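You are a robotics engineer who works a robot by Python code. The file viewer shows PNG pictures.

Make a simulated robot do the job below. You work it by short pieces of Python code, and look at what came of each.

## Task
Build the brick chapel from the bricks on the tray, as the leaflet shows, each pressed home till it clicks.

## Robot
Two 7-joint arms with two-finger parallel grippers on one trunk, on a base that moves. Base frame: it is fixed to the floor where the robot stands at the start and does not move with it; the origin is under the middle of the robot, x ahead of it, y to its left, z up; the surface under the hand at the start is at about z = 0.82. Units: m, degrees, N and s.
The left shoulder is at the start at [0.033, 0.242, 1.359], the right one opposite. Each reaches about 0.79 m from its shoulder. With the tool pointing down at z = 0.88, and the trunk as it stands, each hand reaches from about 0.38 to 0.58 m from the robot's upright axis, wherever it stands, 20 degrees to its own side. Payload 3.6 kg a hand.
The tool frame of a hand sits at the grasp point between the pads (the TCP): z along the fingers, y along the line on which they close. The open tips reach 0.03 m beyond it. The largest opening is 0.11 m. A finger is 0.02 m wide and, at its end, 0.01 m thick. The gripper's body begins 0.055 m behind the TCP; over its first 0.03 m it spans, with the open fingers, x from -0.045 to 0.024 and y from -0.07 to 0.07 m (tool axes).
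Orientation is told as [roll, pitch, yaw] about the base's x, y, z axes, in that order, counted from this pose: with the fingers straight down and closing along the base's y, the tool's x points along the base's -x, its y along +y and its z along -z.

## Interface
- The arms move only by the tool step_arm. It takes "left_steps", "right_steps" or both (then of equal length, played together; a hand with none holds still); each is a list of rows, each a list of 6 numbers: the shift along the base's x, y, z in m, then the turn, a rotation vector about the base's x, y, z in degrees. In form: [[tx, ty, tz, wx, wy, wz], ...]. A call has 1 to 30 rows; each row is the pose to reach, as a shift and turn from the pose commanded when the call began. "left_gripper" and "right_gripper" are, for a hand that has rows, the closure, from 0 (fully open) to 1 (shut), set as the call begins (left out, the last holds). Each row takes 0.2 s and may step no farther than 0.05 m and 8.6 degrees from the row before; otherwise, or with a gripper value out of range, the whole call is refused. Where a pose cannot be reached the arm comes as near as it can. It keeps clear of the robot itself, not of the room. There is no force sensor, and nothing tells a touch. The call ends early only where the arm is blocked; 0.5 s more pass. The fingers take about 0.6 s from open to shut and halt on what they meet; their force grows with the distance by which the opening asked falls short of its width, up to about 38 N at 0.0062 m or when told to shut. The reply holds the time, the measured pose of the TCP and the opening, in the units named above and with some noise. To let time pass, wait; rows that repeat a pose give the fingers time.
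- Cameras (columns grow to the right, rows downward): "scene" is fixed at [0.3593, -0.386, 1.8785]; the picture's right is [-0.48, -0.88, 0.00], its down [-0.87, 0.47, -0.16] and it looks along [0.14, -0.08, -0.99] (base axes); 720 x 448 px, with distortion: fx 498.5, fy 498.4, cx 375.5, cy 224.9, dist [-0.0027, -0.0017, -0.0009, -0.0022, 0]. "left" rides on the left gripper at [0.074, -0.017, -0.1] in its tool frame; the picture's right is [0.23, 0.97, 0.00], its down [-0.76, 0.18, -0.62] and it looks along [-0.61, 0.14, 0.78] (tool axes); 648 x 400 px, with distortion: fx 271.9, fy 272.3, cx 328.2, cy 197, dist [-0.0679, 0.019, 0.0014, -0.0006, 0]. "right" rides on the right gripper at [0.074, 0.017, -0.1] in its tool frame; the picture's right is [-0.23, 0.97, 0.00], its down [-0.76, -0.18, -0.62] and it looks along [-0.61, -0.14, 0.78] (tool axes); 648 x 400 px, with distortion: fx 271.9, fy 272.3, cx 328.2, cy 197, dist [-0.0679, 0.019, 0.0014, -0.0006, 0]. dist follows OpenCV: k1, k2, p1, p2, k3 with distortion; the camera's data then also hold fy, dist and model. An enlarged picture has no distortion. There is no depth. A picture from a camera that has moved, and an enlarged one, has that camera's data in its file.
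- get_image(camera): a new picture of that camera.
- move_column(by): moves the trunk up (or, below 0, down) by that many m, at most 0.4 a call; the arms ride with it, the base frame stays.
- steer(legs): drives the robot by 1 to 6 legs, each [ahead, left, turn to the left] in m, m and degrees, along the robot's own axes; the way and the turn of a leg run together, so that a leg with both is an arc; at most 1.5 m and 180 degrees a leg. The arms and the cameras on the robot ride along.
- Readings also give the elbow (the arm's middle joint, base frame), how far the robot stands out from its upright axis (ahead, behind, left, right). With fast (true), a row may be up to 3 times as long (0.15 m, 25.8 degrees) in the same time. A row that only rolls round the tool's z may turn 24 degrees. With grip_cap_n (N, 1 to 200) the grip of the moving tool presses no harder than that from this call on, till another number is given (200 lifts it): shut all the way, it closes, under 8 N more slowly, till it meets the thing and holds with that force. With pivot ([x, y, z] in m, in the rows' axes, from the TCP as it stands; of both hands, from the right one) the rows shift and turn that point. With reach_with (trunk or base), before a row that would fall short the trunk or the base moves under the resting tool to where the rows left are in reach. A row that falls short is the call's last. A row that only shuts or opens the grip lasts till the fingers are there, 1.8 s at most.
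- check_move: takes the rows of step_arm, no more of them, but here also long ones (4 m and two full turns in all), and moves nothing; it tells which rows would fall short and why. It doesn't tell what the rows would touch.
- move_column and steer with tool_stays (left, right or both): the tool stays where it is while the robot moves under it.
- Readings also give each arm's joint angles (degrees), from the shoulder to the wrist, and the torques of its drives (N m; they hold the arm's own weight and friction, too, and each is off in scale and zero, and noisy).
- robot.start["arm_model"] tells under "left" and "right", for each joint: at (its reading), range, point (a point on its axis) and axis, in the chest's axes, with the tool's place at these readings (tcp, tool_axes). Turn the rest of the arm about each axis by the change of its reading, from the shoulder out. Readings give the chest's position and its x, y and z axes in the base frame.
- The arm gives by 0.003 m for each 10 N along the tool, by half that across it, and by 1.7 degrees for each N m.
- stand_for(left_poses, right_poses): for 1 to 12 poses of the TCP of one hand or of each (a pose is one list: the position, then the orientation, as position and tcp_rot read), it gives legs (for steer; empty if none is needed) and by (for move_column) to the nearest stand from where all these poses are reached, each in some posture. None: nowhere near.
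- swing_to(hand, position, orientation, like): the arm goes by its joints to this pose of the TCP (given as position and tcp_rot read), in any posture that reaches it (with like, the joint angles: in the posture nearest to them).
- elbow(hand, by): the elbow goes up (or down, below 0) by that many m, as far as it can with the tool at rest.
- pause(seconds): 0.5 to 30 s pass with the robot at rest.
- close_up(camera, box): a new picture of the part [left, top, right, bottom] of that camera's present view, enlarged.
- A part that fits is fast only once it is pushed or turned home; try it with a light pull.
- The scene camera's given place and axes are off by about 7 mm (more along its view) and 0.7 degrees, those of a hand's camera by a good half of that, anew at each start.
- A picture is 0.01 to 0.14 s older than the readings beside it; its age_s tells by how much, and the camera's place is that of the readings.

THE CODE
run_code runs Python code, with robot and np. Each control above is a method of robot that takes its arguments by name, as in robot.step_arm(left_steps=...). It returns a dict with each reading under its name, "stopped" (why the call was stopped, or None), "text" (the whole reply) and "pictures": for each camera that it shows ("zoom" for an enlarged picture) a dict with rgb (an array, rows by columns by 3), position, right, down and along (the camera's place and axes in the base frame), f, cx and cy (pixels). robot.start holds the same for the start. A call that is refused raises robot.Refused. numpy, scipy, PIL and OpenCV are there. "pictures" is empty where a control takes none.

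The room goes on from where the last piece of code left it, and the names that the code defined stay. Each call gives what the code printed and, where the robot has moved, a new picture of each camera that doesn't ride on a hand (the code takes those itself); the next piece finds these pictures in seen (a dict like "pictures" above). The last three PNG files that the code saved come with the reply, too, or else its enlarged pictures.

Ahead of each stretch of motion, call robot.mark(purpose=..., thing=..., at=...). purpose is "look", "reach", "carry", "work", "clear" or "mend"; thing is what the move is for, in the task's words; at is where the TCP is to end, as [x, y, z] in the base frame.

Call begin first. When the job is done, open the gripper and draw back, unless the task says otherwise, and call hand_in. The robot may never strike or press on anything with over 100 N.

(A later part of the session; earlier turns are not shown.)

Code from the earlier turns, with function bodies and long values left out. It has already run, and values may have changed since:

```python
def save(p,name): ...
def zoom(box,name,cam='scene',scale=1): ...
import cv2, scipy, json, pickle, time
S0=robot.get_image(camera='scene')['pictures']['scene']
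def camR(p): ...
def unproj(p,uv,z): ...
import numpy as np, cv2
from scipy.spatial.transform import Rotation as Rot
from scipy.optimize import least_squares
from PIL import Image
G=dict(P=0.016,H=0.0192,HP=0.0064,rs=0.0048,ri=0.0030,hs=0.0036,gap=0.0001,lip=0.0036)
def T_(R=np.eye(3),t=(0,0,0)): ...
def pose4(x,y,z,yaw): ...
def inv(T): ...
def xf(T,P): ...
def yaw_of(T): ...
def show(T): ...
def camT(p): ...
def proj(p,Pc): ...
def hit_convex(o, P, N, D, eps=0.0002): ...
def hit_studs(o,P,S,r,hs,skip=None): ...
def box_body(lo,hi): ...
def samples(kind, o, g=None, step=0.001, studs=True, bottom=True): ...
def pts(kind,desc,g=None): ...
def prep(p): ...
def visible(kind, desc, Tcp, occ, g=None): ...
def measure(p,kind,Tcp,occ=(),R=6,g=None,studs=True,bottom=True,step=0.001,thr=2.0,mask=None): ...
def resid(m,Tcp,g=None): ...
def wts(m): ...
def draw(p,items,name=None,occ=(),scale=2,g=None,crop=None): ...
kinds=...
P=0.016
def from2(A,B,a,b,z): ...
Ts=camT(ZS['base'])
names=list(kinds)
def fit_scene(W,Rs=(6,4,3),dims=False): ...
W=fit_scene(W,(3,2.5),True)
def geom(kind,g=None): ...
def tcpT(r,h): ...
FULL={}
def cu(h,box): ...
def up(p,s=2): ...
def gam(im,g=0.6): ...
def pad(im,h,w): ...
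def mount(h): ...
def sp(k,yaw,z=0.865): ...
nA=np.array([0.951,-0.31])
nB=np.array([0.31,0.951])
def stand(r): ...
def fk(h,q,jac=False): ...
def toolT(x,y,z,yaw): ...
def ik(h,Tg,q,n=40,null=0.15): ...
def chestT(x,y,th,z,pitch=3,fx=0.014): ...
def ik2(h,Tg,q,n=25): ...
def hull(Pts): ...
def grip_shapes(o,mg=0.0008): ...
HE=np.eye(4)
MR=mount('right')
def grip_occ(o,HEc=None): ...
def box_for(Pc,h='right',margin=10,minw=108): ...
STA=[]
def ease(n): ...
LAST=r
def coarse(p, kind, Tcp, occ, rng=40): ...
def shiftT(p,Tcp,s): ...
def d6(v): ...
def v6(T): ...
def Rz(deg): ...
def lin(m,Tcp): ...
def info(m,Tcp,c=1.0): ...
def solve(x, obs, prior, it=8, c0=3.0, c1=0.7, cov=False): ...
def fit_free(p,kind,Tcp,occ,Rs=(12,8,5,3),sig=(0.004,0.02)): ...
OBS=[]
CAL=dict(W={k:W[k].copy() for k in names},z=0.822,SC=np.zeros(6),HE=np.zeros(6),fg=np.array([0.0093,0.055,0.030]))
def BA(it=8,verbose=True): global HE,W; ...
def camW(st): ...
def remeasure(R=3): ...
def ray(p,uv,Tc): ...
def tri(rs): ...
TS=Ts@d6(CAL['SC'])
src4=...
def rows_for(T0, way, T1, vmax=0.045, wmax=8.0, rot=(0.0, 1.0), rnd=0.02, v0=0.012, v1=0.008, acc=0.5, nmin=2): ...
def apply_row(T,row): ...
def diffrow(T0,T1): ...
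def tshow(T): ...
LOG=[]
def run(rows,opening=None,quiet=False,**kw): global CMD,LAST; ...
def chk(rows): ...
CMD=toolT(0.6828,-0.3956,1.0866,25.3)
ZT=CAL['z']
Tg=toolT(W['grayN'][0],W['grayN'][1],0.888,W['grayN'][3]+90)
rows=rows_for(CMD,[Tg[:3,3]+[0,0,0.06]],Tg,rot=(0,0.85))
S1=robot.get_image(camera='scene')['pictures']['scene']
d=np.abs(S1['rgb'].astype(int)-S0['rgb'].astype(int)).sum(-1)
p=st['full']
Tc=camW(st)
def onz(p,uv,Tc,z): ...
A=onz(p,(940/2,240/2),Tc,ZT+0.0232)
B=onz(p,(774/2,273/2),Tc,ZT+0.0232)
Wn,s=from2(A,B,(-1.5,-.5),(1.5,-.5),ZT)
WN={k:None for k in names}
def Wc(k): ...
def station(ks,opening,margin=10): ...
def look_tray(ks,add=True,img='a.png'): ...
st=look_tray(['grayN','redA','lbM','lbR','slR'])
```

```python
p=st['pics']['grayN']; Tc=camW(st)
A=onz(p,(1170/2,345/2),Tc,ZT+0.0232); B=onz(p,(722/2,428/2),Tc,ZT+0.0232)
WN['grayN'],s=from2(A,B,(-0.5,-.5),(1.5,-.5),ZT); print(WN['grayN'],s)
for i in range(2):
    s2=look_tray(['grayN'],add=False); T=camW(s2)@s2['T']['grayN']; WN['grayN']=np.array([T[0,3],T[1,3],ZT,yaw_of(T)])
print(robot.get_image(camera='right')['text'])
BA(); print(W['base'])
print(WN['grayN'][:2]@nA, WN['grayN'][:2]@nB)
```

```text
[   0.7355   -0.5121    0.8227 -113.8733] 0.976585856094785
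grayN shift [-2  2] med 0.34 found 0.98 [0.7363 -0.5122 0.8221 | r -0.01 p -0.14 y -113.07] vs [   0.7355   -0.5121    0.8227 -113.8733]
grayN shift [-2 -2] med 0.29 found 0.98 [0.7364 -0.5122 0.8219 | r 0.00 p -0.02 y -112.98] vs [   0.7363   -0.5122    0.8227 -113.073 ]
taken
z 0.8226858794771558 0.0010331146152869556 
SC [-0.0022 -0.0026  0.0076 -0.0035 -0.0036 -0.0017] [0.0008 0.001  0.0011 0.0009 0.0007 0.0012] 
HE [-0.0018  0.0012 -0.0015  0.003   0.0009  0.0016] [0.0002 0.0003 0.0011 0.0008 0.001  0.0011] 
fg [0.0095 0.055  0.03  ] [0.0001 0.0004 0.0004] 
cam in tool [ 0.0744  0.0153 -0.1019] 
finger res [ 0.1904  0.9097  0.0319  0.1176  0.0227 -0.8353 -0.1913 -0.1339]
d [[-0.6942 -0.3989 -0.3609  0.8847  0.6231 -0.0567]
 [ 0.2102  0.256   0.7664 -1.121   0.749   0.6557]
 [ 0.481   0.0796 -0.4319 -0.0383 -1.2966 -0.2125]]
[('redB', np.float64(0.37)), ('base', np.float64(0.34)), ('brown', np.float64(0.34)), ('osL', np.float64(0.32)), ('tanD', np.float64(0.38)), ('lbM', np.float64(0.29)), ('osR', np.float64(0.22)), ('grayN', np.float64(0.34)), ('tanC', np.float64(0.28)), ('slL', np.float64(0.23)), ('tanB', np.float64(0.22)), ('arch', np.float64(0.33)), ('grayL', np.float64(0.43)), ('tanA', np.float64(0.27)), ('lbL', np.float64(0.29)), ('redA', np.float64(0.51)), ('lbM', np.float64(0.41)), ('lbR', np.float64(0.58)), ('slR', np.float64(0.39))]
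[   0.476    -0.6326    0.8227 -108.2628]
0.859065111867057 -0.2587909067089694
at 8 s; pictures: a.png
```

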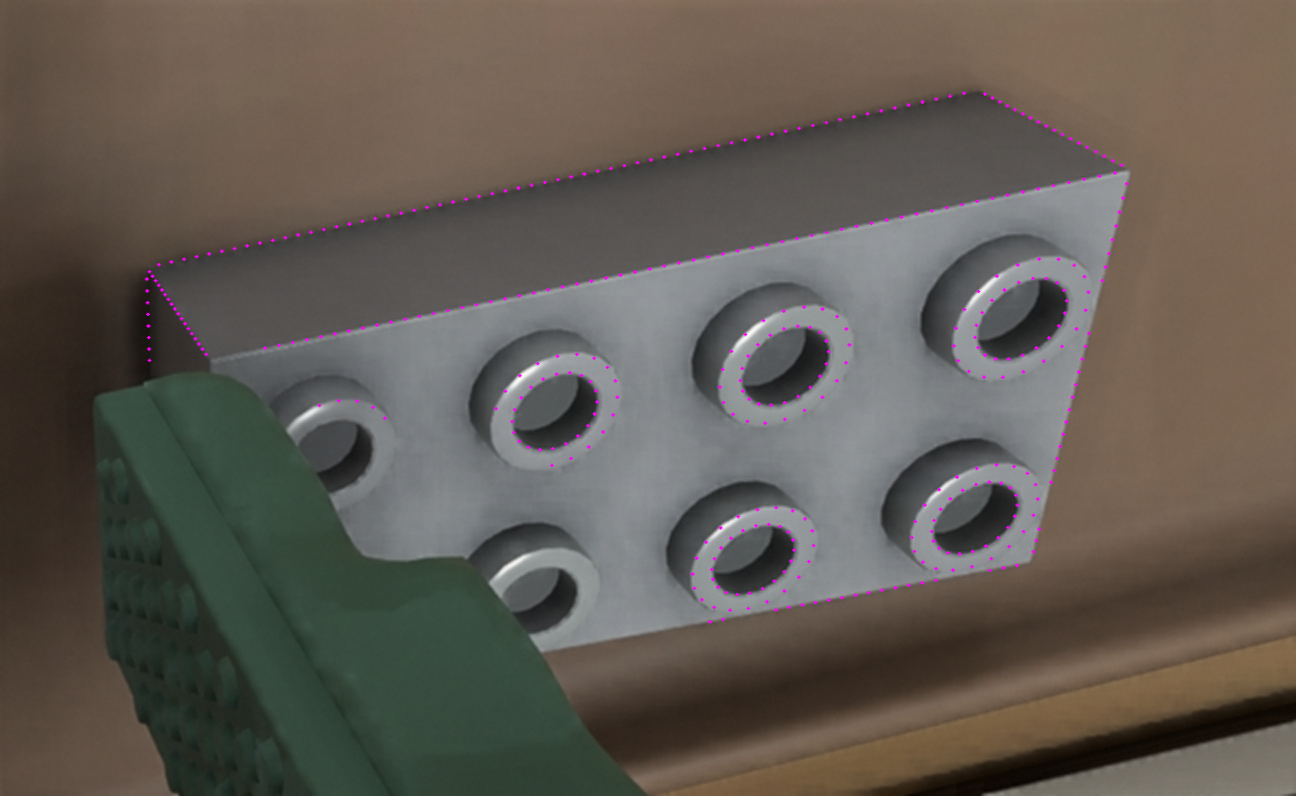

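```python
w=WN['grayN']
robot.mark(purpose='reach',thing='grey 2x4 brick (step 2)',at=[float(w[0]),float(w[1]),0.86])
Tg=toolT(w[0],w[1],0.885,w[3]+90); rows=rows_for(CMD,[],Tg)
if chk(rows): run(rows)
st=look_tray(['grayN','slR','slL','tanC'])
Tt=st['Tc']@inv(MR); print('tool',tshow(Tt)); print('brick in tool',show(T_(np.diag([-1.,1,-1]))@MR@HE@st['T']['grayN']))
```

```text
t 9.4 n=5 cmd [0.7364 -0.5122 0.8850 | r 0.00 p 0.00 y -22.98] err mm [-2.1  1.3  0.3] deg [-0.   0.2 -0. ] open 0.0819 q [ 18  10  46  78 135 119 141] elbow z 1.073 chest z 1.358
grayN shift [-2 -1] med 0.43 found 0.98 [0.7361 -0.5124 0.8225 | r -0.53 p -0.17 y -113.00] vs [   0.7364   -0.5122    0.8227 -112.9849]
slR shift [-1  1] med 0.36 found 1.00 [0.6776 -0.7057 0.8220 | r -0.62 p -0.20 y -138.91] vs [   0.6776   -0.7044    0.8227 -138.7121]
slL shift [-3  2] med 0.18 found 0.97 [0.7601 -0.3656 0.8226 | r -0.71 p -0.04 y 176.66] vs [  0.7601  -0.3652   0.8227 176.6741]
Traceback (most recent call last):
  File "code26", line 6, in <module>
    st=look_tray(['grayN','slR','slL','tanC'])
  File "code24", line 25, in look_tray
    T,m,md=fit_free(p,kinds[k],shiftT(p,Tcp,s),occ,Rs=(8,5,3),sig=(0.002,0.005))
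           ~~~~~~~~^^^^^^^^^^^^^^^^^^^^^^^^^^^^^^^^^^^^^^^^^^^^^^^^^^^^^^^^^^^^^
TypeError: 'NoneType' object is not subscriptable
at 9 s; pictures: scene, 124_zoom.png, 125_zoom.png, 126_zoom.png
```

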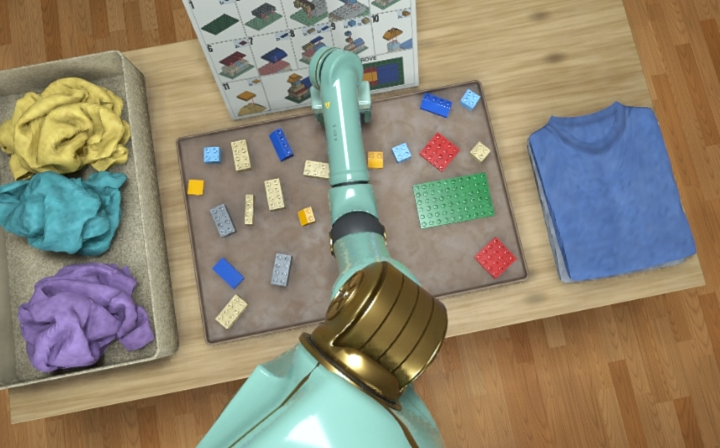

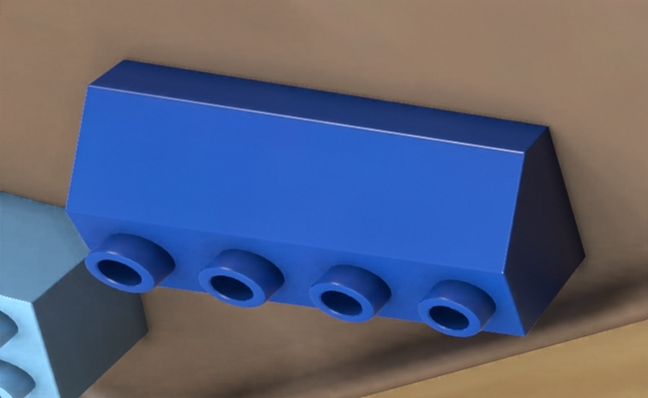

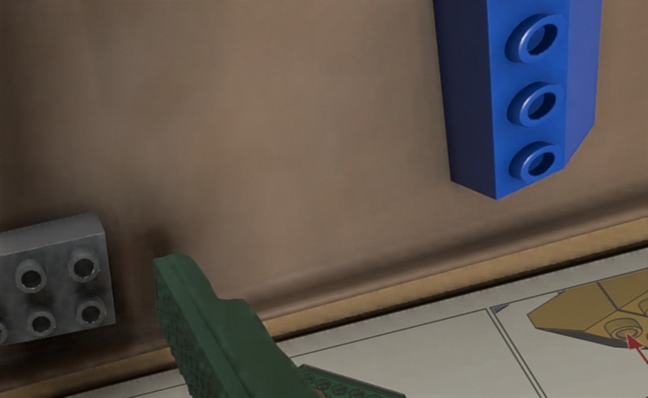

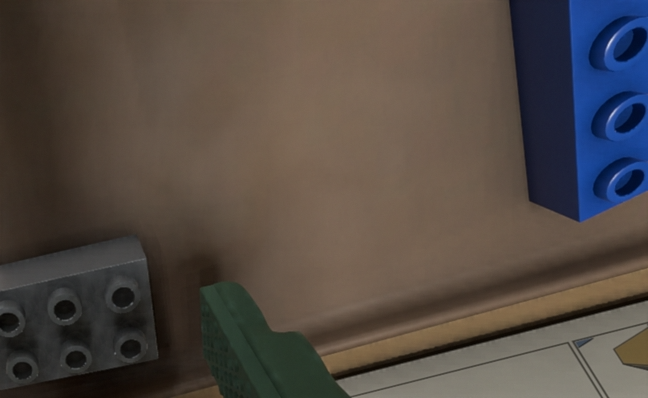

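```python
st=STA[-1]; FL=T_(np.diag([-1.,1,-1]))
def intool(Tcp): return MR@HE@Tcp
Tb=intool(st['T']['grayN']); print('brick in tool (flipped)',show(FL@Tb)); print('tool by camera reading',tshow(st['Tc']@inv(MR)))
print('brick rel. to commanded frame',show(CMD@Tb))
```

```text
brick in tool (flipped) [0.0016 -0.0010 -0.0635 | r -0.47 p -0.05 y -90.03]
tool by camera reading [0.7351 -0.5108 0.8860 | r -0.12 p 0.06 y -22.97]
brick rel. to commanded frame [0.7374 -0.5137 0.8215 | r -0.47 p -0.05 y -113.02]
at 9 s; pictures: none, as the robot has not moved
```

```python
B=CMD@Tb
Tg=toolT(B[0,3],B[1,3],B[2,3]+0.037,yaw_of(B)+90)
run(rows_for(CMD,[],Tg))
run([[0]*6],opening=0)
def look_held(k,Tguess_tool,extra_occ=(),img='a.png',sig=(0.002,0.02),rng=20):
    full=robot.get_image(camera='right')['pictures']['right']; Tcp=inv(MR@HE)@Tguess_tool; occ=grip_occ(LAST['right_opening'])+list(extra_occ)
    p=cu('right',box_for(xf(Tcp,geom(kinds[k])['V']),margin=14))
    s,q=coarse(p,kinds[k],Tcp,occ,rng); T,m,md=fit_free(p,kinds[k],shiftT(p,Tcp,s),occ,Rs=(8,5,3),sig=sig)
    print('held',k,'shift',s,'med %.2f found %.2f'%(md,len(m['uv'])/m['ntot']),show(FL@intool(T)))
    if img: draw(p,[(kinds[k],T)],img,occ=occ)
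    return intool(T),p
INH,p=look_held('grayN',inv(Tg)@B)
```

```text
t 10.3 n=3 cmd [0.7374 -0.5137 0.8585 | r 0.00 p 0.00 y -23.02] err mm [-1.7  2.  -0.6] deg [-0.   0.2  0. ] open 0.0819 q [ 20   9  49  72 137 111 143] elbow z 1.075 chest z 1.358
t 11.3 n=1 cmd [0.7374 -0.5137 0.8585 | r 0.00 p 0.00 y -23.02] err mm [-1.5  1.7 -0.1] deg [-0.   0.2  0. ] open 0.0629 q [ 20   9  49  72 136 111 143] elbow z 1.075 chest z 1.358
held grayN shift [0 7] med 0.37 found 0.97 [0.0009 -0.0002 -0.0365 | r -0.41 p 0.02 y -89.99]
at 11 s; pictures: scene, a.png
```

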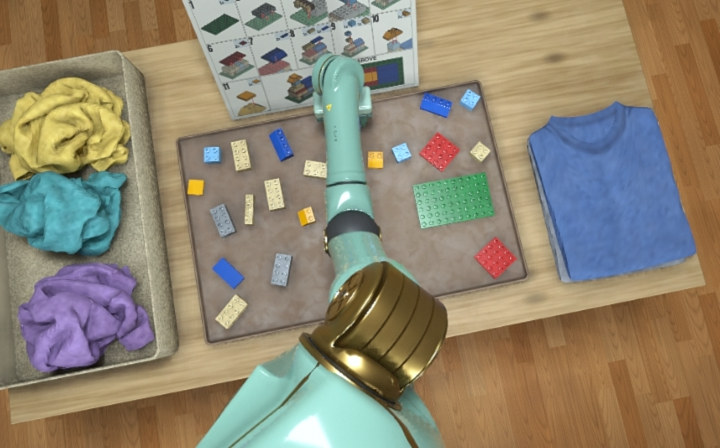

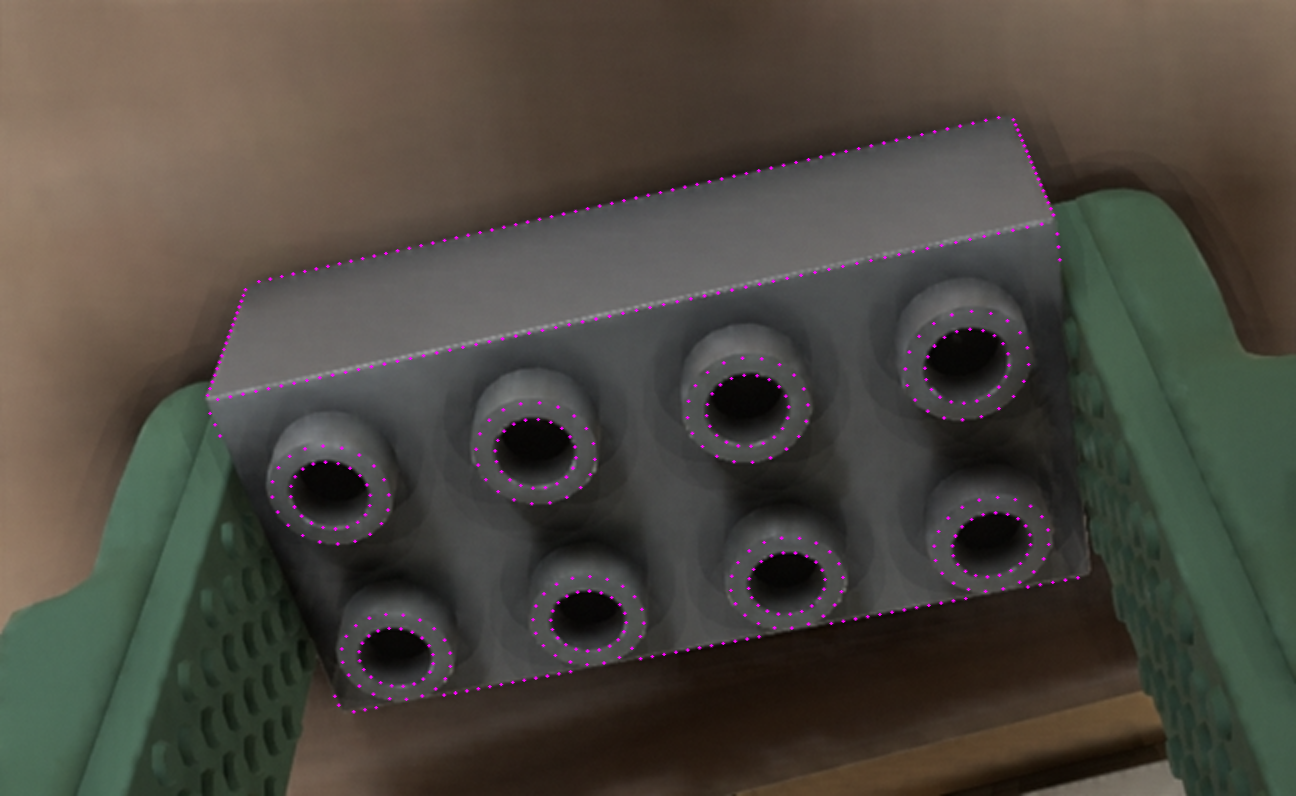

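```python
data=[(p,'b24',inv(MR@HE)@INH,grip_occ(0.0629)),(s2['pics']['grayN'],'b24',s2['T']['grayN'],grip_occ(0.082))]
for k in ('redA','lbM','lbR','slR'): data.append((STA[2]['pics'][k],kinds[k],STA[2]['T'][k],grip_occ(0.082)))
data.append((STA[3]['pics']['slR'],'s24',STA[3]['T']['slR'],grip_occ(0.082)))
gk=['H','HP','rs','ri','hs','gap','lip']; Tl=[d[2] for d in data]
for R in (4,3,3):
    ms=[measure(d[0],d[1],T,d[3],R=R) for d,T in zip(data,Tl)]
    def f(x):
        g=dict(G); g.update({k:G[k]+x[i]-1e-3 for i,k in enumerate(gk)})
        return np.concatenate([resid(m,T@d6(x[7+6*i:13+6*i]-1e-3),g)*wts(m) for i,(m,T) in enumerate(zip(ms,Tl))])
    s=least_squares(f,np.full(7+6*len(ms),1e-3),loss='cauchy',f_scale=0.5,x_scale=1e-3,max_nfev=15)
    Tl=[T@d6(s.x[7+6*i:13+6*i]-1e-3) for i,T in enumerate(Tl)]; G.update({k:float(G[k]+s.x[i]-1e-3) for i,k in enumerate(gk)})
    print({k:round(v*1000,2) for k,v in G.items()},np.median(abs(s.fun)))
print(show(FL@intool(Tl[0])))
```

```text
{'P': 16.0, 'H': 19.11, 'HP': 5.83, 'rs': 4.58, 'ri': 2.92, 'hs': 4.1, 'gap': 0.29, 'lip': 6.5} 0.14867580680800918
{'P': 16.0, 'H': 19.11, 'HP': 5.83, 'rs': 4.59, 'ri': 2.92, 'hs': 4.1, 'gap': 0.29, 'lip': 6.5} 0.146992316077501
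{'P': 16.0, 'H': 19.11, 'HP': 5.83, 'rs': 4.59, 'ri': 2.92, 'hs': 4.1, 'gap': 0.29, 'lip': 6.5} 0.1471791139408573
[0.0009 -0.0002 -0.0364 | r -0.22 p 0.01 y -90.01]
at 11 s; pictures: none, as the robot has not moved
```

```python
G.update(H=0.0192,HP=0.0064)
H,HP=0.0192,0.0064
def slot(u,v,z,yaw): return pose4((u-4.5)*P,(v-2.5)*P,z,yaw)
BUILT=[('base',np.eye(4))]   # (name, pose in plate frame)
TB=pose4(*W['base'])         # plate in the world
OFF=np.zeros(3)              # commanded minus actual, near the plate
def wrap(a): return (a+180)%360-180
def flat(T):
    return toolT(*T[:3,3],wrap(yaw_of(T@FL)))
def carry(k,S,inh,hover=0.0085,zc=None,via=None,rot=(0.08,0.85)):
    Tg=flat(TB@S@inv(inh)); Tg[:3,3]+=OFF+[0,0,hover]
    top=max(xf(TB@T,[0,0,geom(kinds[n])['h']])[2] for n,T in BUILT)+0.0045
    below=inh[2,3]   # held part's underside below the TCP
    z0=max(ZT+0.0235+0.018+below,CMD[2,3]+0.03); z1=max(top+0.018+below,Tg[2,3]+0.02) if zc is None else zc
    way=[np.r_[CMD[:2,3],max(z0,z1-0.03)]]+(via or [])+[np.r_[Tg[:2,3],max(z1,z0)]]
    rows=rows_for(CMD,way,Tg,rot=rot,rnd=0.025)
    if not chk(rows): raise RuntimeError('reach')
    return rows,Tg
def look_build(k=None,S=None,inh=None,held=True,img='a.png',show_img=True,Tguess=None):
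    # fits the build (rigid) and, separately, the part k (held, or just set at slot S)
    full=robot.get_image(camera='right')['pictures']['right']; Tc=camT(full)@HE; Tcb=inv(Tc)@TB; gocc=grip_occ(LAST['right_opening'])
    Tck=None
    if k: Tck=inv(MR@HE)@inh if held else Tcb@(S if Tguess is None else Tguess)
    allP=np.vstack([xf(Tcb@T,geom(kinds[n])['V']) for n,T in BUILT]); allP=allP[allP[:,2]>0.03]
    uv=proj(FULL['right'],allP); lo=np.clip(uv.min(0)-8,0,[648,400]); hi=np.clip(uv.max(0)+8,0,[648,270])
    pics=[]; w=230; h=w*400/648
    nx=max(1,int(np.ceil((hi[0]-lo[0])/w))); ny=max(1,int(np.ceil((hi[1]-lo[1])/h)))
    for y in np.linspace(lo[1],max(lo[1],hi[1]-h),ny):
        for x in np.linspace(lo[0],max(lo[0],hi[0]-w),nx): x=min(x,648-w); pics.append(cu('right',[x,y,x+w,y+h]))
    pk=cu('right',box_for(xf(Tck,geom(kinds[k])['V']),margin=22)) if k else None
    if k: pics.append(pk)
    L=dict(full=full,Tc=Tc,pics=pics,pk=pk,k=k,S=S,gocc=gocc,Tcb=Tcb,Tck=Tck,cmd=CMD.copy(),held=held,built=list(BUILT))
    fit_build(L); 
    if show_img: draw_build(L,img)
    return L
def fit_build(L,Rs=(14,8,5,3)):
    k=L['k']; Tb0=L['Tcb']; Tk0=L['Tck']; x=np.zeros(12); B=L['built']
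    sg=np.array([0.002]*3+[0.003,0.003,0.01]+[0.002]*3+[0.03,0.03,0.03])
    for R in Rs:
        Tcb=Tb0@d6(x[:6]); items=[(kinds[n],Tcb@T) for n,T in B]
        if k: Tck=Tk0@d6(x[6:]); items.append((kinds[k],Tck))
        obs=[]
        for p in L['pics']:
            for i,(n,T) in enumerate(B):
                m=measure(p,kinds[n],Tcb@T,L['gocc']+items[:i]+items[i+1:],R=R,bottom=(n!='base'),step=0.0012)
                if m and len(m['uv'])>8: m['name']=n; obs.append((m,lambda x,T=T:Tb0@d6(x[:6])@T,list(range(6))))
        if k:
            mk=measure(L['pk'],kinds[k],Tck,L['gocc']+items[:-1],R=R,step=0.0007); mk['name']=k
            obs.append((mk,lambda x:Tk0@d6(x[6:]),list(range(6,12))))
        x,C=solve(x,obs,lambda x:x/sg,5,R/2,0.7,True)
    L['Tcb']=Tb0@d6(x[:6]); L['obs']=obs; L['C']=C
    nb=sum(len(o[0]['uv']) for o in obs if o[0]['name']!=k); nt=sum(o[0]['ntot'] for o in obs if o[0]['name']!=k)
    md=np.average([o[0]['med'] for o in obs],weights=[len(o[0]['uv']) for o in obs])
    print('build',show(L['Tc']@L['Tcb']),'n %d/%d med %.2f'%(nb,nt,md))
    if k:
        L['Tck']=Tk0@d6(x[6:]); rel=inv(L['Tcb'])@L['Tck']; S=L['S']; e=diffrow(S,rel); L['rel']=rel; L['e']=e
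        print('  %s vs slot (u,v,z) mm %s  deg %s | med %.2f n %d/%d sd %s'%(k,(e[:3]*1000).round(2),e[3:].round(2),mk['med'],len(mk['uv']),mk['ntot'],(np.sqrt(np.diag(C))[6:9]*1000).round(2)),'\n  in tool',show(FL@intool(L['Tck'])))
def draw_build(L,img='a.png',p=None):
    items=[(kinds[n],L['Tcb']@T) for n,T in L['built']]
    if L['k']: items.append((kinds[L['k']],L['Tck']))
    draw(p or L['pk'] or L['pics'][0],items,img,occ=L['gocc'])
S=slot(4.5,3.5,HP,0); INH=intool(Tl[0]); OFF=np.array([0.001,-0.001,0])
rows,Tg=carry('grayN',S,INH); print(rows, tshow(Tg))
robot.mark(purpose='carry',thing='grey 2x4 brick (step 2)',at=[float(v) for v in Tg[:3,3]-[0,0,0.0085]])
run(rows)
t0=time.time(); L=look_build('grayN',S,INH); print(time.time()-t0); draw_build(L,'b.png',L['full'])
```

```text
[[ 0.      0.      0.0168  0.      0.      0.    ]
 [-0.0204 -0.0103  0.0371  0.      0.      0.3352]
 [-0.0592 -0.0299  0.042   0.      0.      1.1517]
 [-0.0983 -0.0497  0.0421  0.      0.      2.1304]
 [-0.1374 -0.0695  0.0421  0.      0.      3.1412]
 [-0.1765 -0.0892  0.0421  0.      0.      4.0542]
 [-0.213  -0.1076  0.0407  0.      0.      4.7034]
 [-0.2363 -0.1194  0.036   0.      0.      4.7652]
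 [-0.2461 -0.1244  0.0255  0.      0.      4.7652]
 [-0.2461 -0.1244  0.0155  0.      0.      4.7652]] [0.4913 -0.6381 0.8739 | r 0.00 p 0.00 y -18.25]
t 13.9 n=10 cmd [0.4913 -0.6381 0.8739 | r 0.00 p 0.00 y -18.25] err mm [-1.4  0.9 -1.2] deg [-0.1  0.   0.2] open 0.0629 q [ -8  -3  76 104 147 122 107] elbow z 1.051 chest z 1.359
build [0.4771 -0.6330 0.8223 | r -0.07 p -0.02 y -108.31] n 3900/3921 med 0.29
  grayN vs slot (u,v,z) mm [-0.26 -1.58  8.63]  deg [-0.38 -0.08  0.12] | med 0.24 n 606/610 sd [0.07 0.09 0.12] 
  in tool [0.0008 -0.0002 -0.0365 | r -0.58 p 0.00 y -90.09]
6.17420220375061
at 14 s; pictures: scene, a.png, b.png
```

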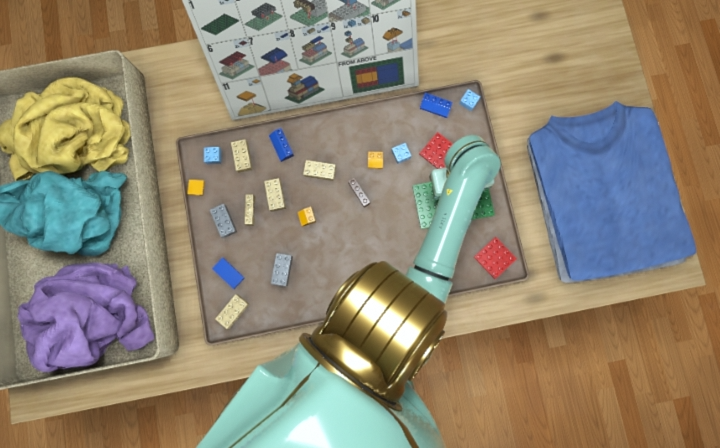

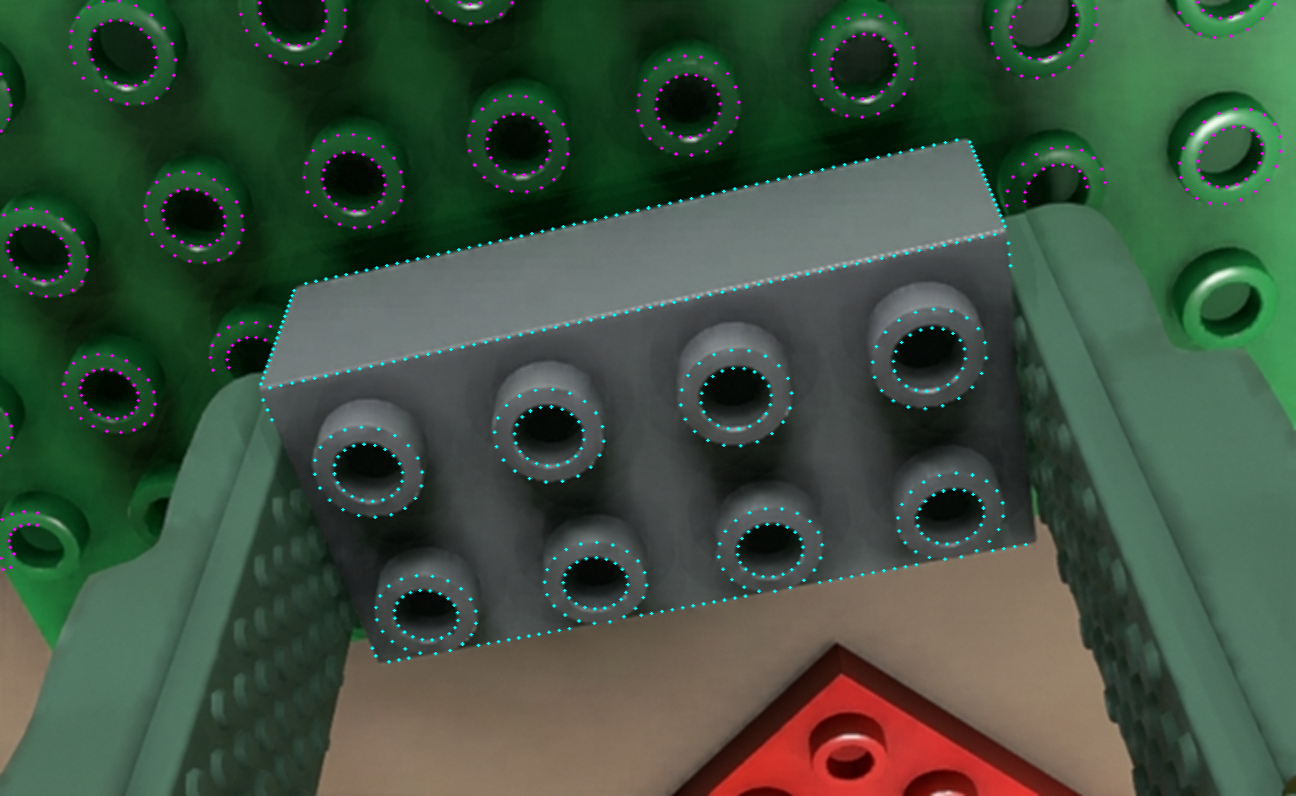

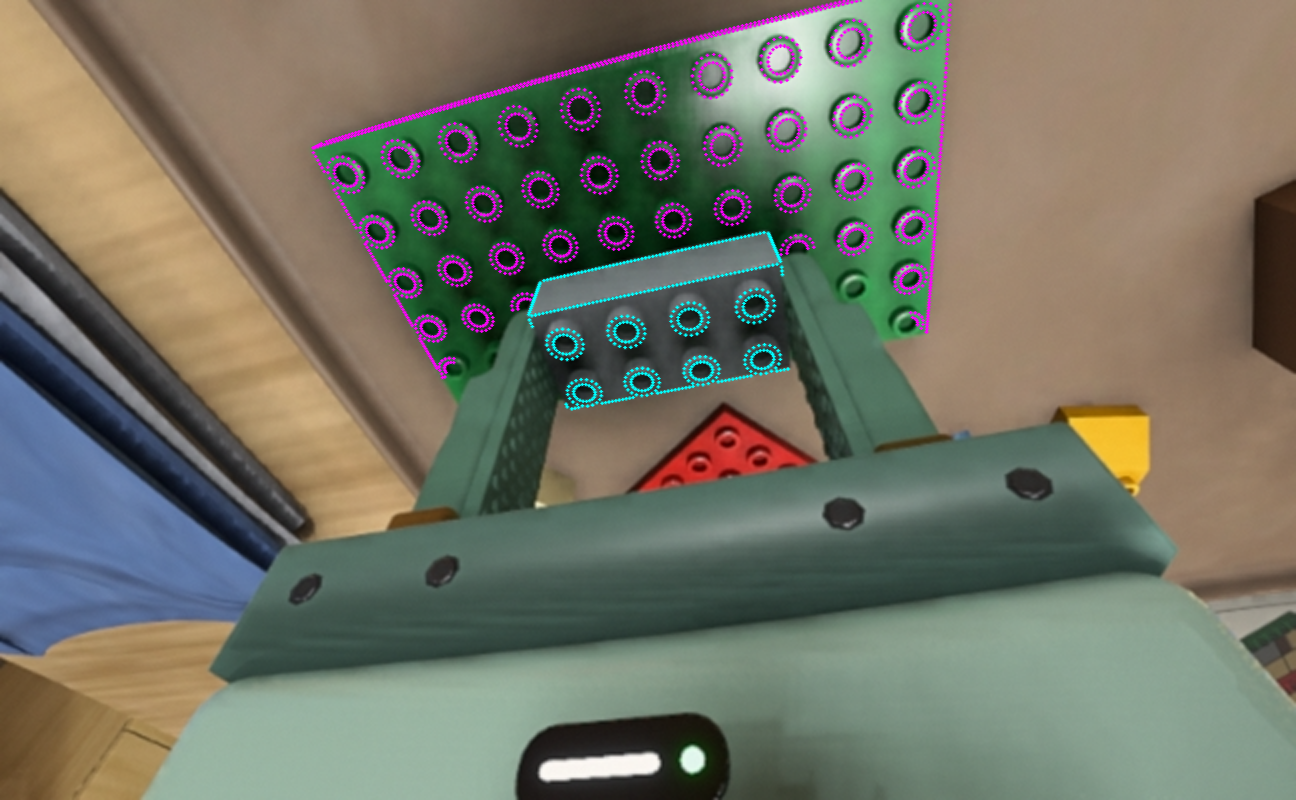

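```python
def corr_row(L,z,tilt=0.0):
    # row that brings the held part over its slot at height z
    e=L['e']; Rb=Rz(yaw_of(L['Tc']@L['Tcb']))
    w=Rb@np.array([-e[3]*tilt,-e[4]*tilt,-e[5]]); d=Rb@np.array([-e[0],-e[1],z-e[2]])
    arm=CMD[:3,:3]@intool(L['Tck'])[:3,3]
    d=d-(Rot.from_rotvec(np.radians(w)).apply(arm)-arm)
    return np.r_[d,w]
row=corr_row(L,0.0052); print(row*[1000,1000,1000,1,1,1])
run([row*[1,1,0.6,1,1,1],row])
INH=intool(L['Tck']); L=look_build('grayN',S,INH)
```

```text
[ 1.4157 -0.7372 -3.4253  0.      0.     -0.1157]
t 14.6 n=2 cmd [0.4927 -0.6388 0.8705 | r 0.00 p 0.00 y -18.37] err mm [-2.3  1.9  1.2] deg [0.  0.  0.2] open 0.0629 q [ -7  -2  76 103 147 122 107] elbow z 1.047 chest z 1.359
build [0.4772 -0.6340 0.8226 | r -0.11 p -0.02 y -108.28] n 3786/3798 med 0.28
  grayN vs slot (u,v,z) mm [-0.33  0.27  6.35]  deg [-0.42 -0.05  0.09] | med 0.24 n 603/610 sd [0.07 0.09 0.12] 
  in tool [0.0008 -0.0002 -0.0365 | r -0.59 p -0.01 y -90.10]
at 15 s; pictures: scene, a.png
```

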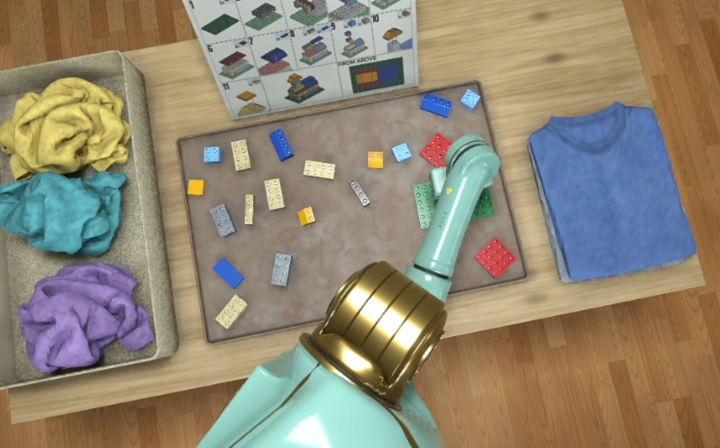

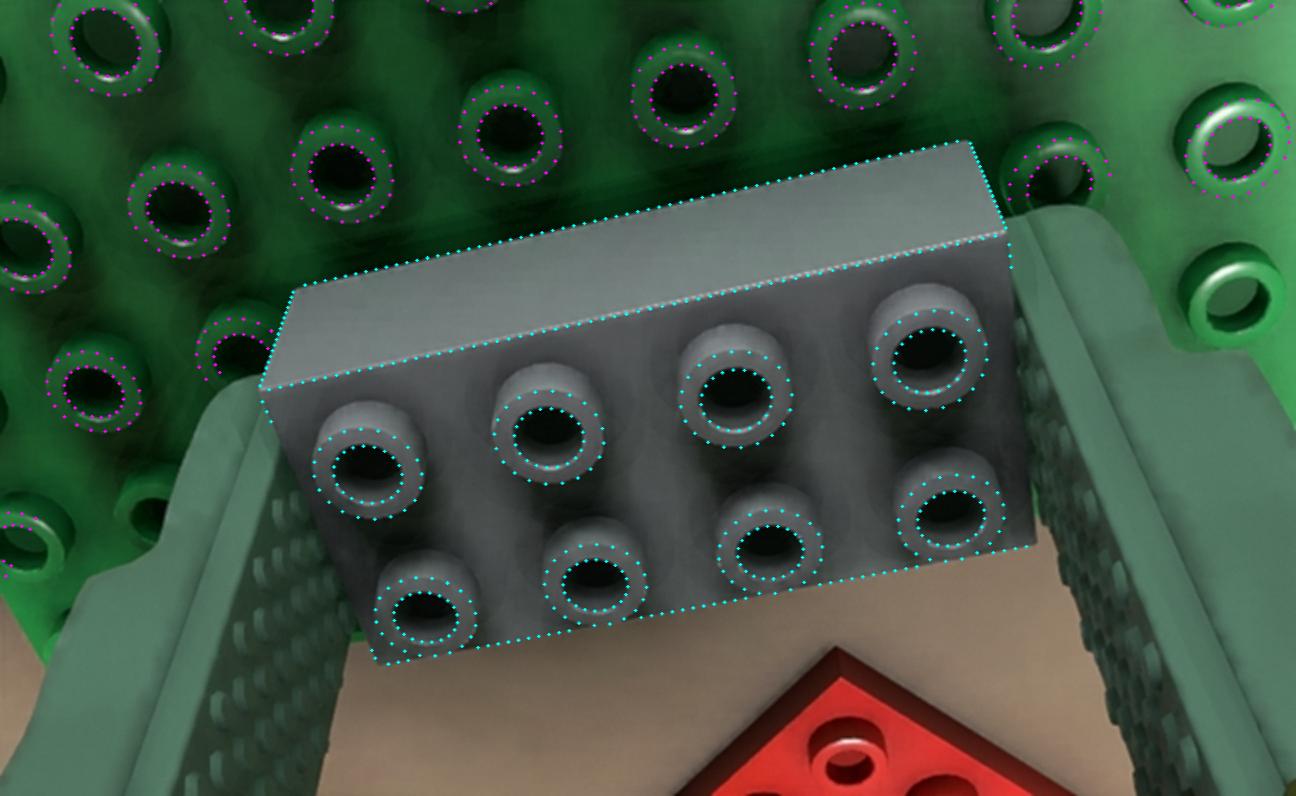

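```python
robot.mark(purpose='work',thing='press the grey 2x4 brick home',at=[float(v) for v in CMD[:3,3]-[0,0,0.0064]])
row=corr_row(L,-0.003); print(row*[1000,1000,1000,1,1,1]); tq0=np.array(LAST['right_joint torques'])
run([row*[1,1,f,1,1,1] for f in (0.3,0.6,0.85,1)])
def force(tq0):
    r=LAST; T,pt,J=fk('right',r['right_joint angles'],True); d=np.array(r['right_joint torques'])-tq0
    return np.array(r['chest axes']).T@np.linalg.lstsq(J[:3,:4].T,d[:4],rcond=None)[0]
print('force',force(tq0).round(1))
INH=intool(L['Tck']); L=look_build('grayN',S,INH); Image.fromarray(gam(up(L['pk']))).save('b.png')
```

```text
[-0.3612 -0.2288 -9.3452  0.      0.     -0.0867]
t 15.6 n=4 cmd [0.4924 -0.6391 0.8612 | r 0.00 p 0.00 y -18.46] err mm [-1.8  0.5  6.2] deg [-0.2 -0.2  0.3] open 0.0629 q [ -7  -2  77 102 147 120 107] elbow z 1.047 chest z 1.361
force [  3.   -8.3 -20.2]
build [0.4769 -0.6337 0.8226 | r -0.08 p -0.09 y -108.27] n 3674/3685 med 0.27
  grayN vs slot (u,v,z) mm [-0.   -0.1   3.13]  deg [-0.22 -0.08 -0.08] | med 0.26 n 605/610 sd [0.07 0.09 0.12] 
  in tool [0.0008 -0.0002 -0.0365 | r -0.57 p -0.05 y -90.11]
at 16 s; pictures: scene, a.png, b.png
```

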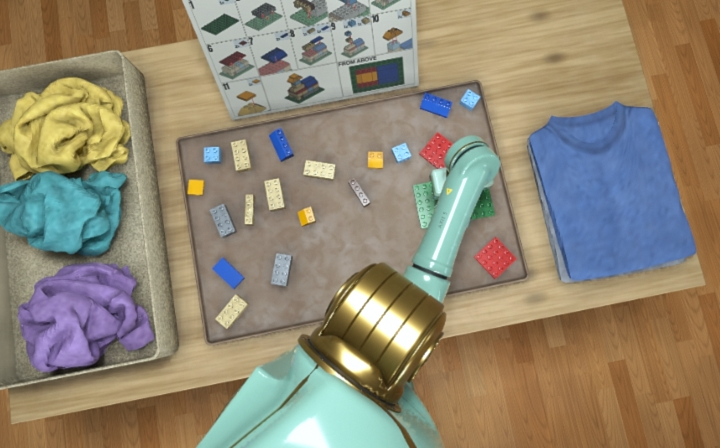

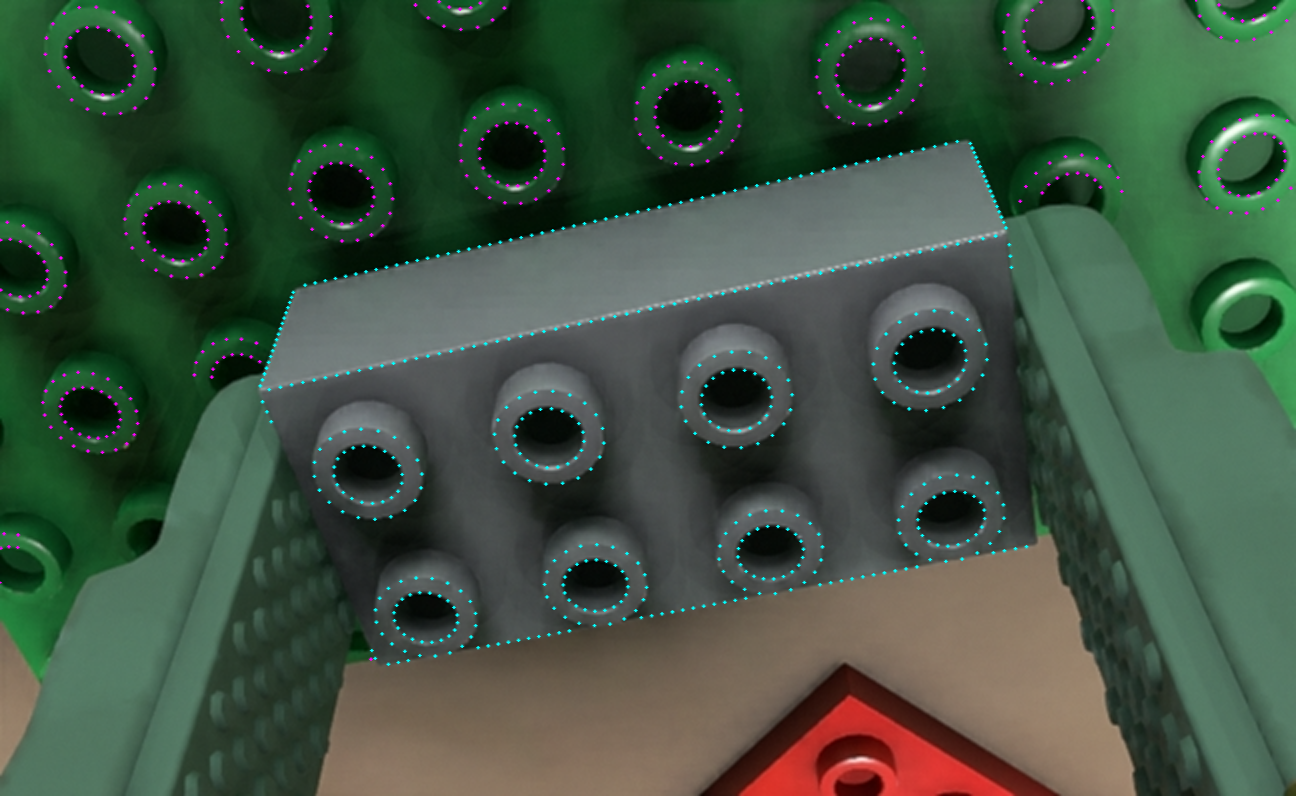

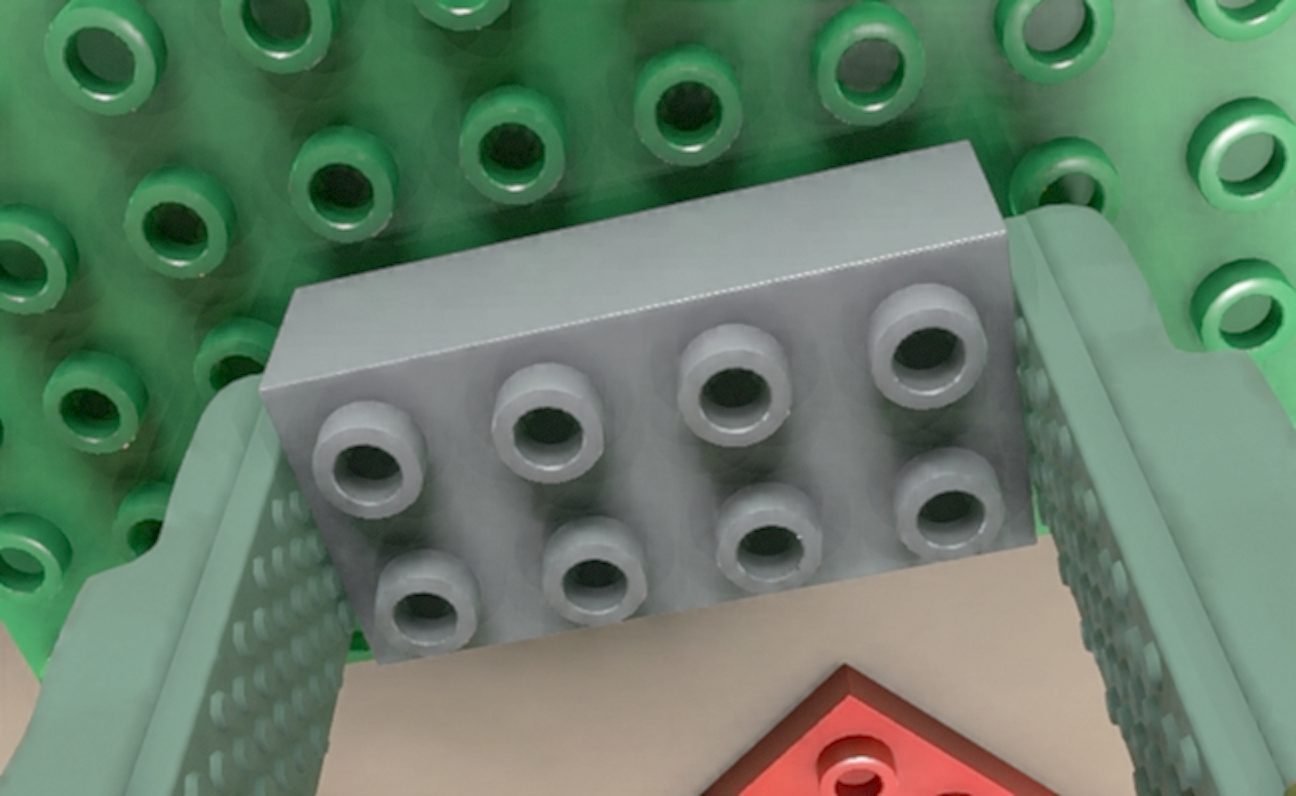

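```python
run([[0,0,-0.002,0,0,0],[0,0,-0.004,0,0,0]]); print('force',force(tq0).round(1))
INH=intool(L['Tck']); L=look_build('grayN',S,INH)
```

```text
t 16.5 n=2 cmd [0.4924 -0.6391 0.8572 | r 0.00 p 0.00 y -18.46] err mm [-1.8  0.9  8.4] deg [-0.1 -0.1  0.3] open 0.0629 q [ -6  -2  77 101 147 120 107] elbow z 1.048 chest z 1.361
force [  3.   -7.9 -23.3]
build [0.4766 -0.6332 0.8225 | r -0.02 p 0.01 y -108.20] n 3658/3677 med 0.27
  grayN vs slot (u,v,z) mm [ 0.04 -0.04  0.57]  deg [-0.22 -0.14 -0.11] | med 0.30 n 605/610 sd [0.07 0.09 0.12] 
  in tool [0.0008 -0.0002 -0.0365 | r -0.43 p -0.16 y -90.14]
at 16 s; pictures: scene, a.png
```

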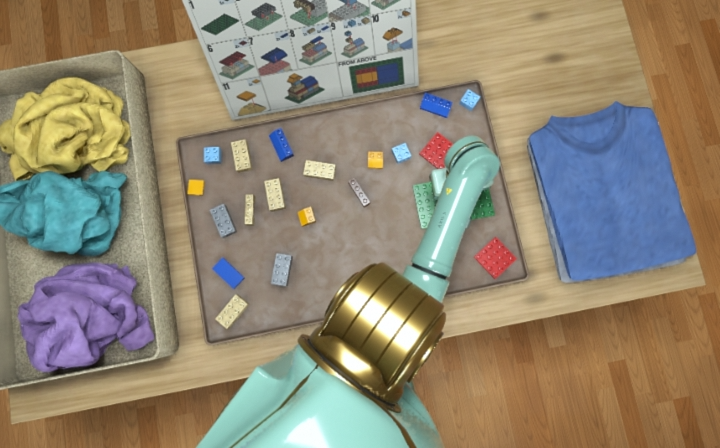

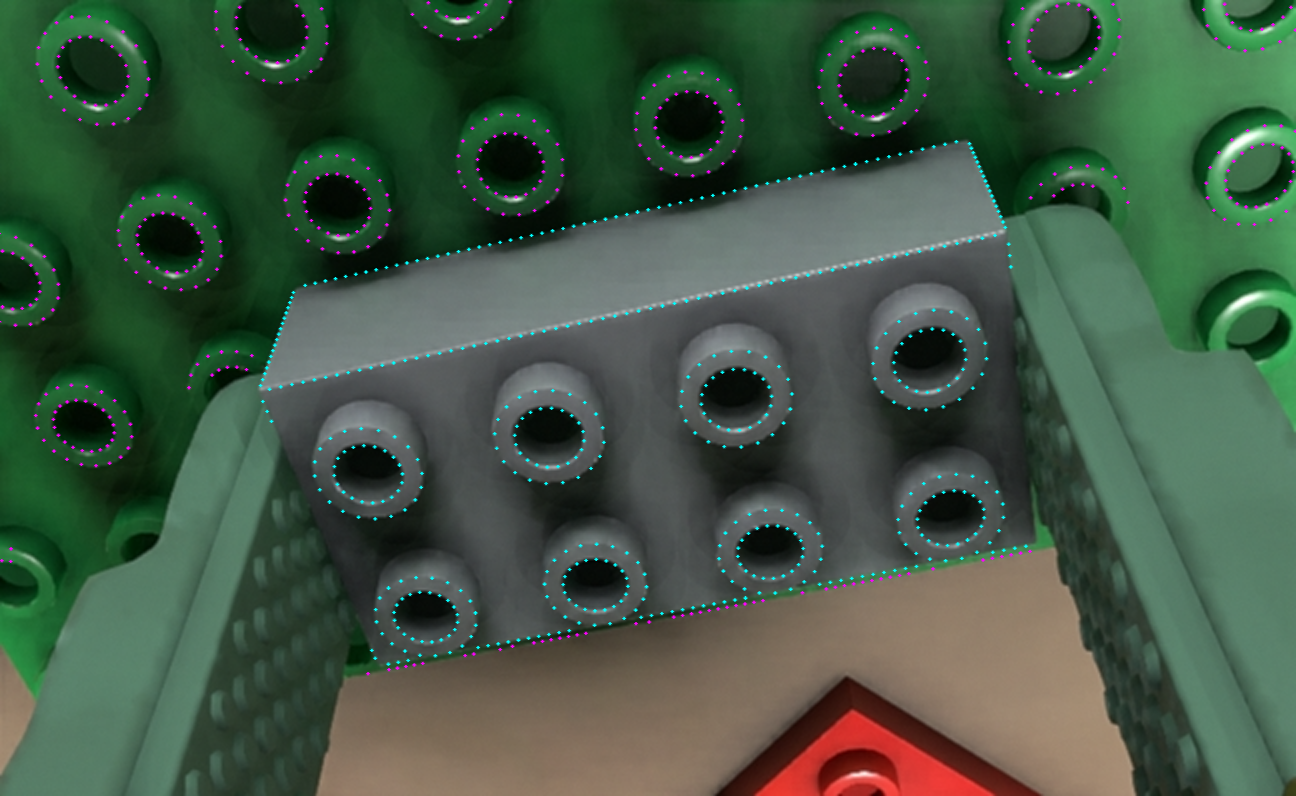

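```python
run([[0,0,-0.003,0,0,0]]); print('force',force(tq0).round(1))
INH=intool(L['Tck']); L=look_build('grayN',S,INH)
z=cu('right',[270,105,378,172]); Image.fromarray(gam(up(z))).save('b.png')
```

```text
t 17.0 n=1 cmd [0.4924 -0.6391 0.8542 | r 0.00 p 0.00 y -18.46] err mm [-1.8  0.9 11.4] deg [-0.1 -0.1  0.3] open 0.0629 q [ -6  -2  77 101 147 120 107] elbow z 1.048 chest z 1.360
force [  2.7  -7.7 -28.9]
build [0.4766 -0.6332 0.8225 | r -0.03 p 0.01 y -108.20] n 3638/3655 med 0.28
  grayN vs slot (u,v,z) mm [ 0.04 -0.04  0.59]  deg [-0.2  -0.13 -0.11] | med 0.30 n 603/610 sd [0.07 0.09 0.12] 
  in tool [0.0008 -0.0002 -0.0365 | r -0.43 p -0.15 y -90.14]
at 17 s; pictures: scene, a.png, b.png
```

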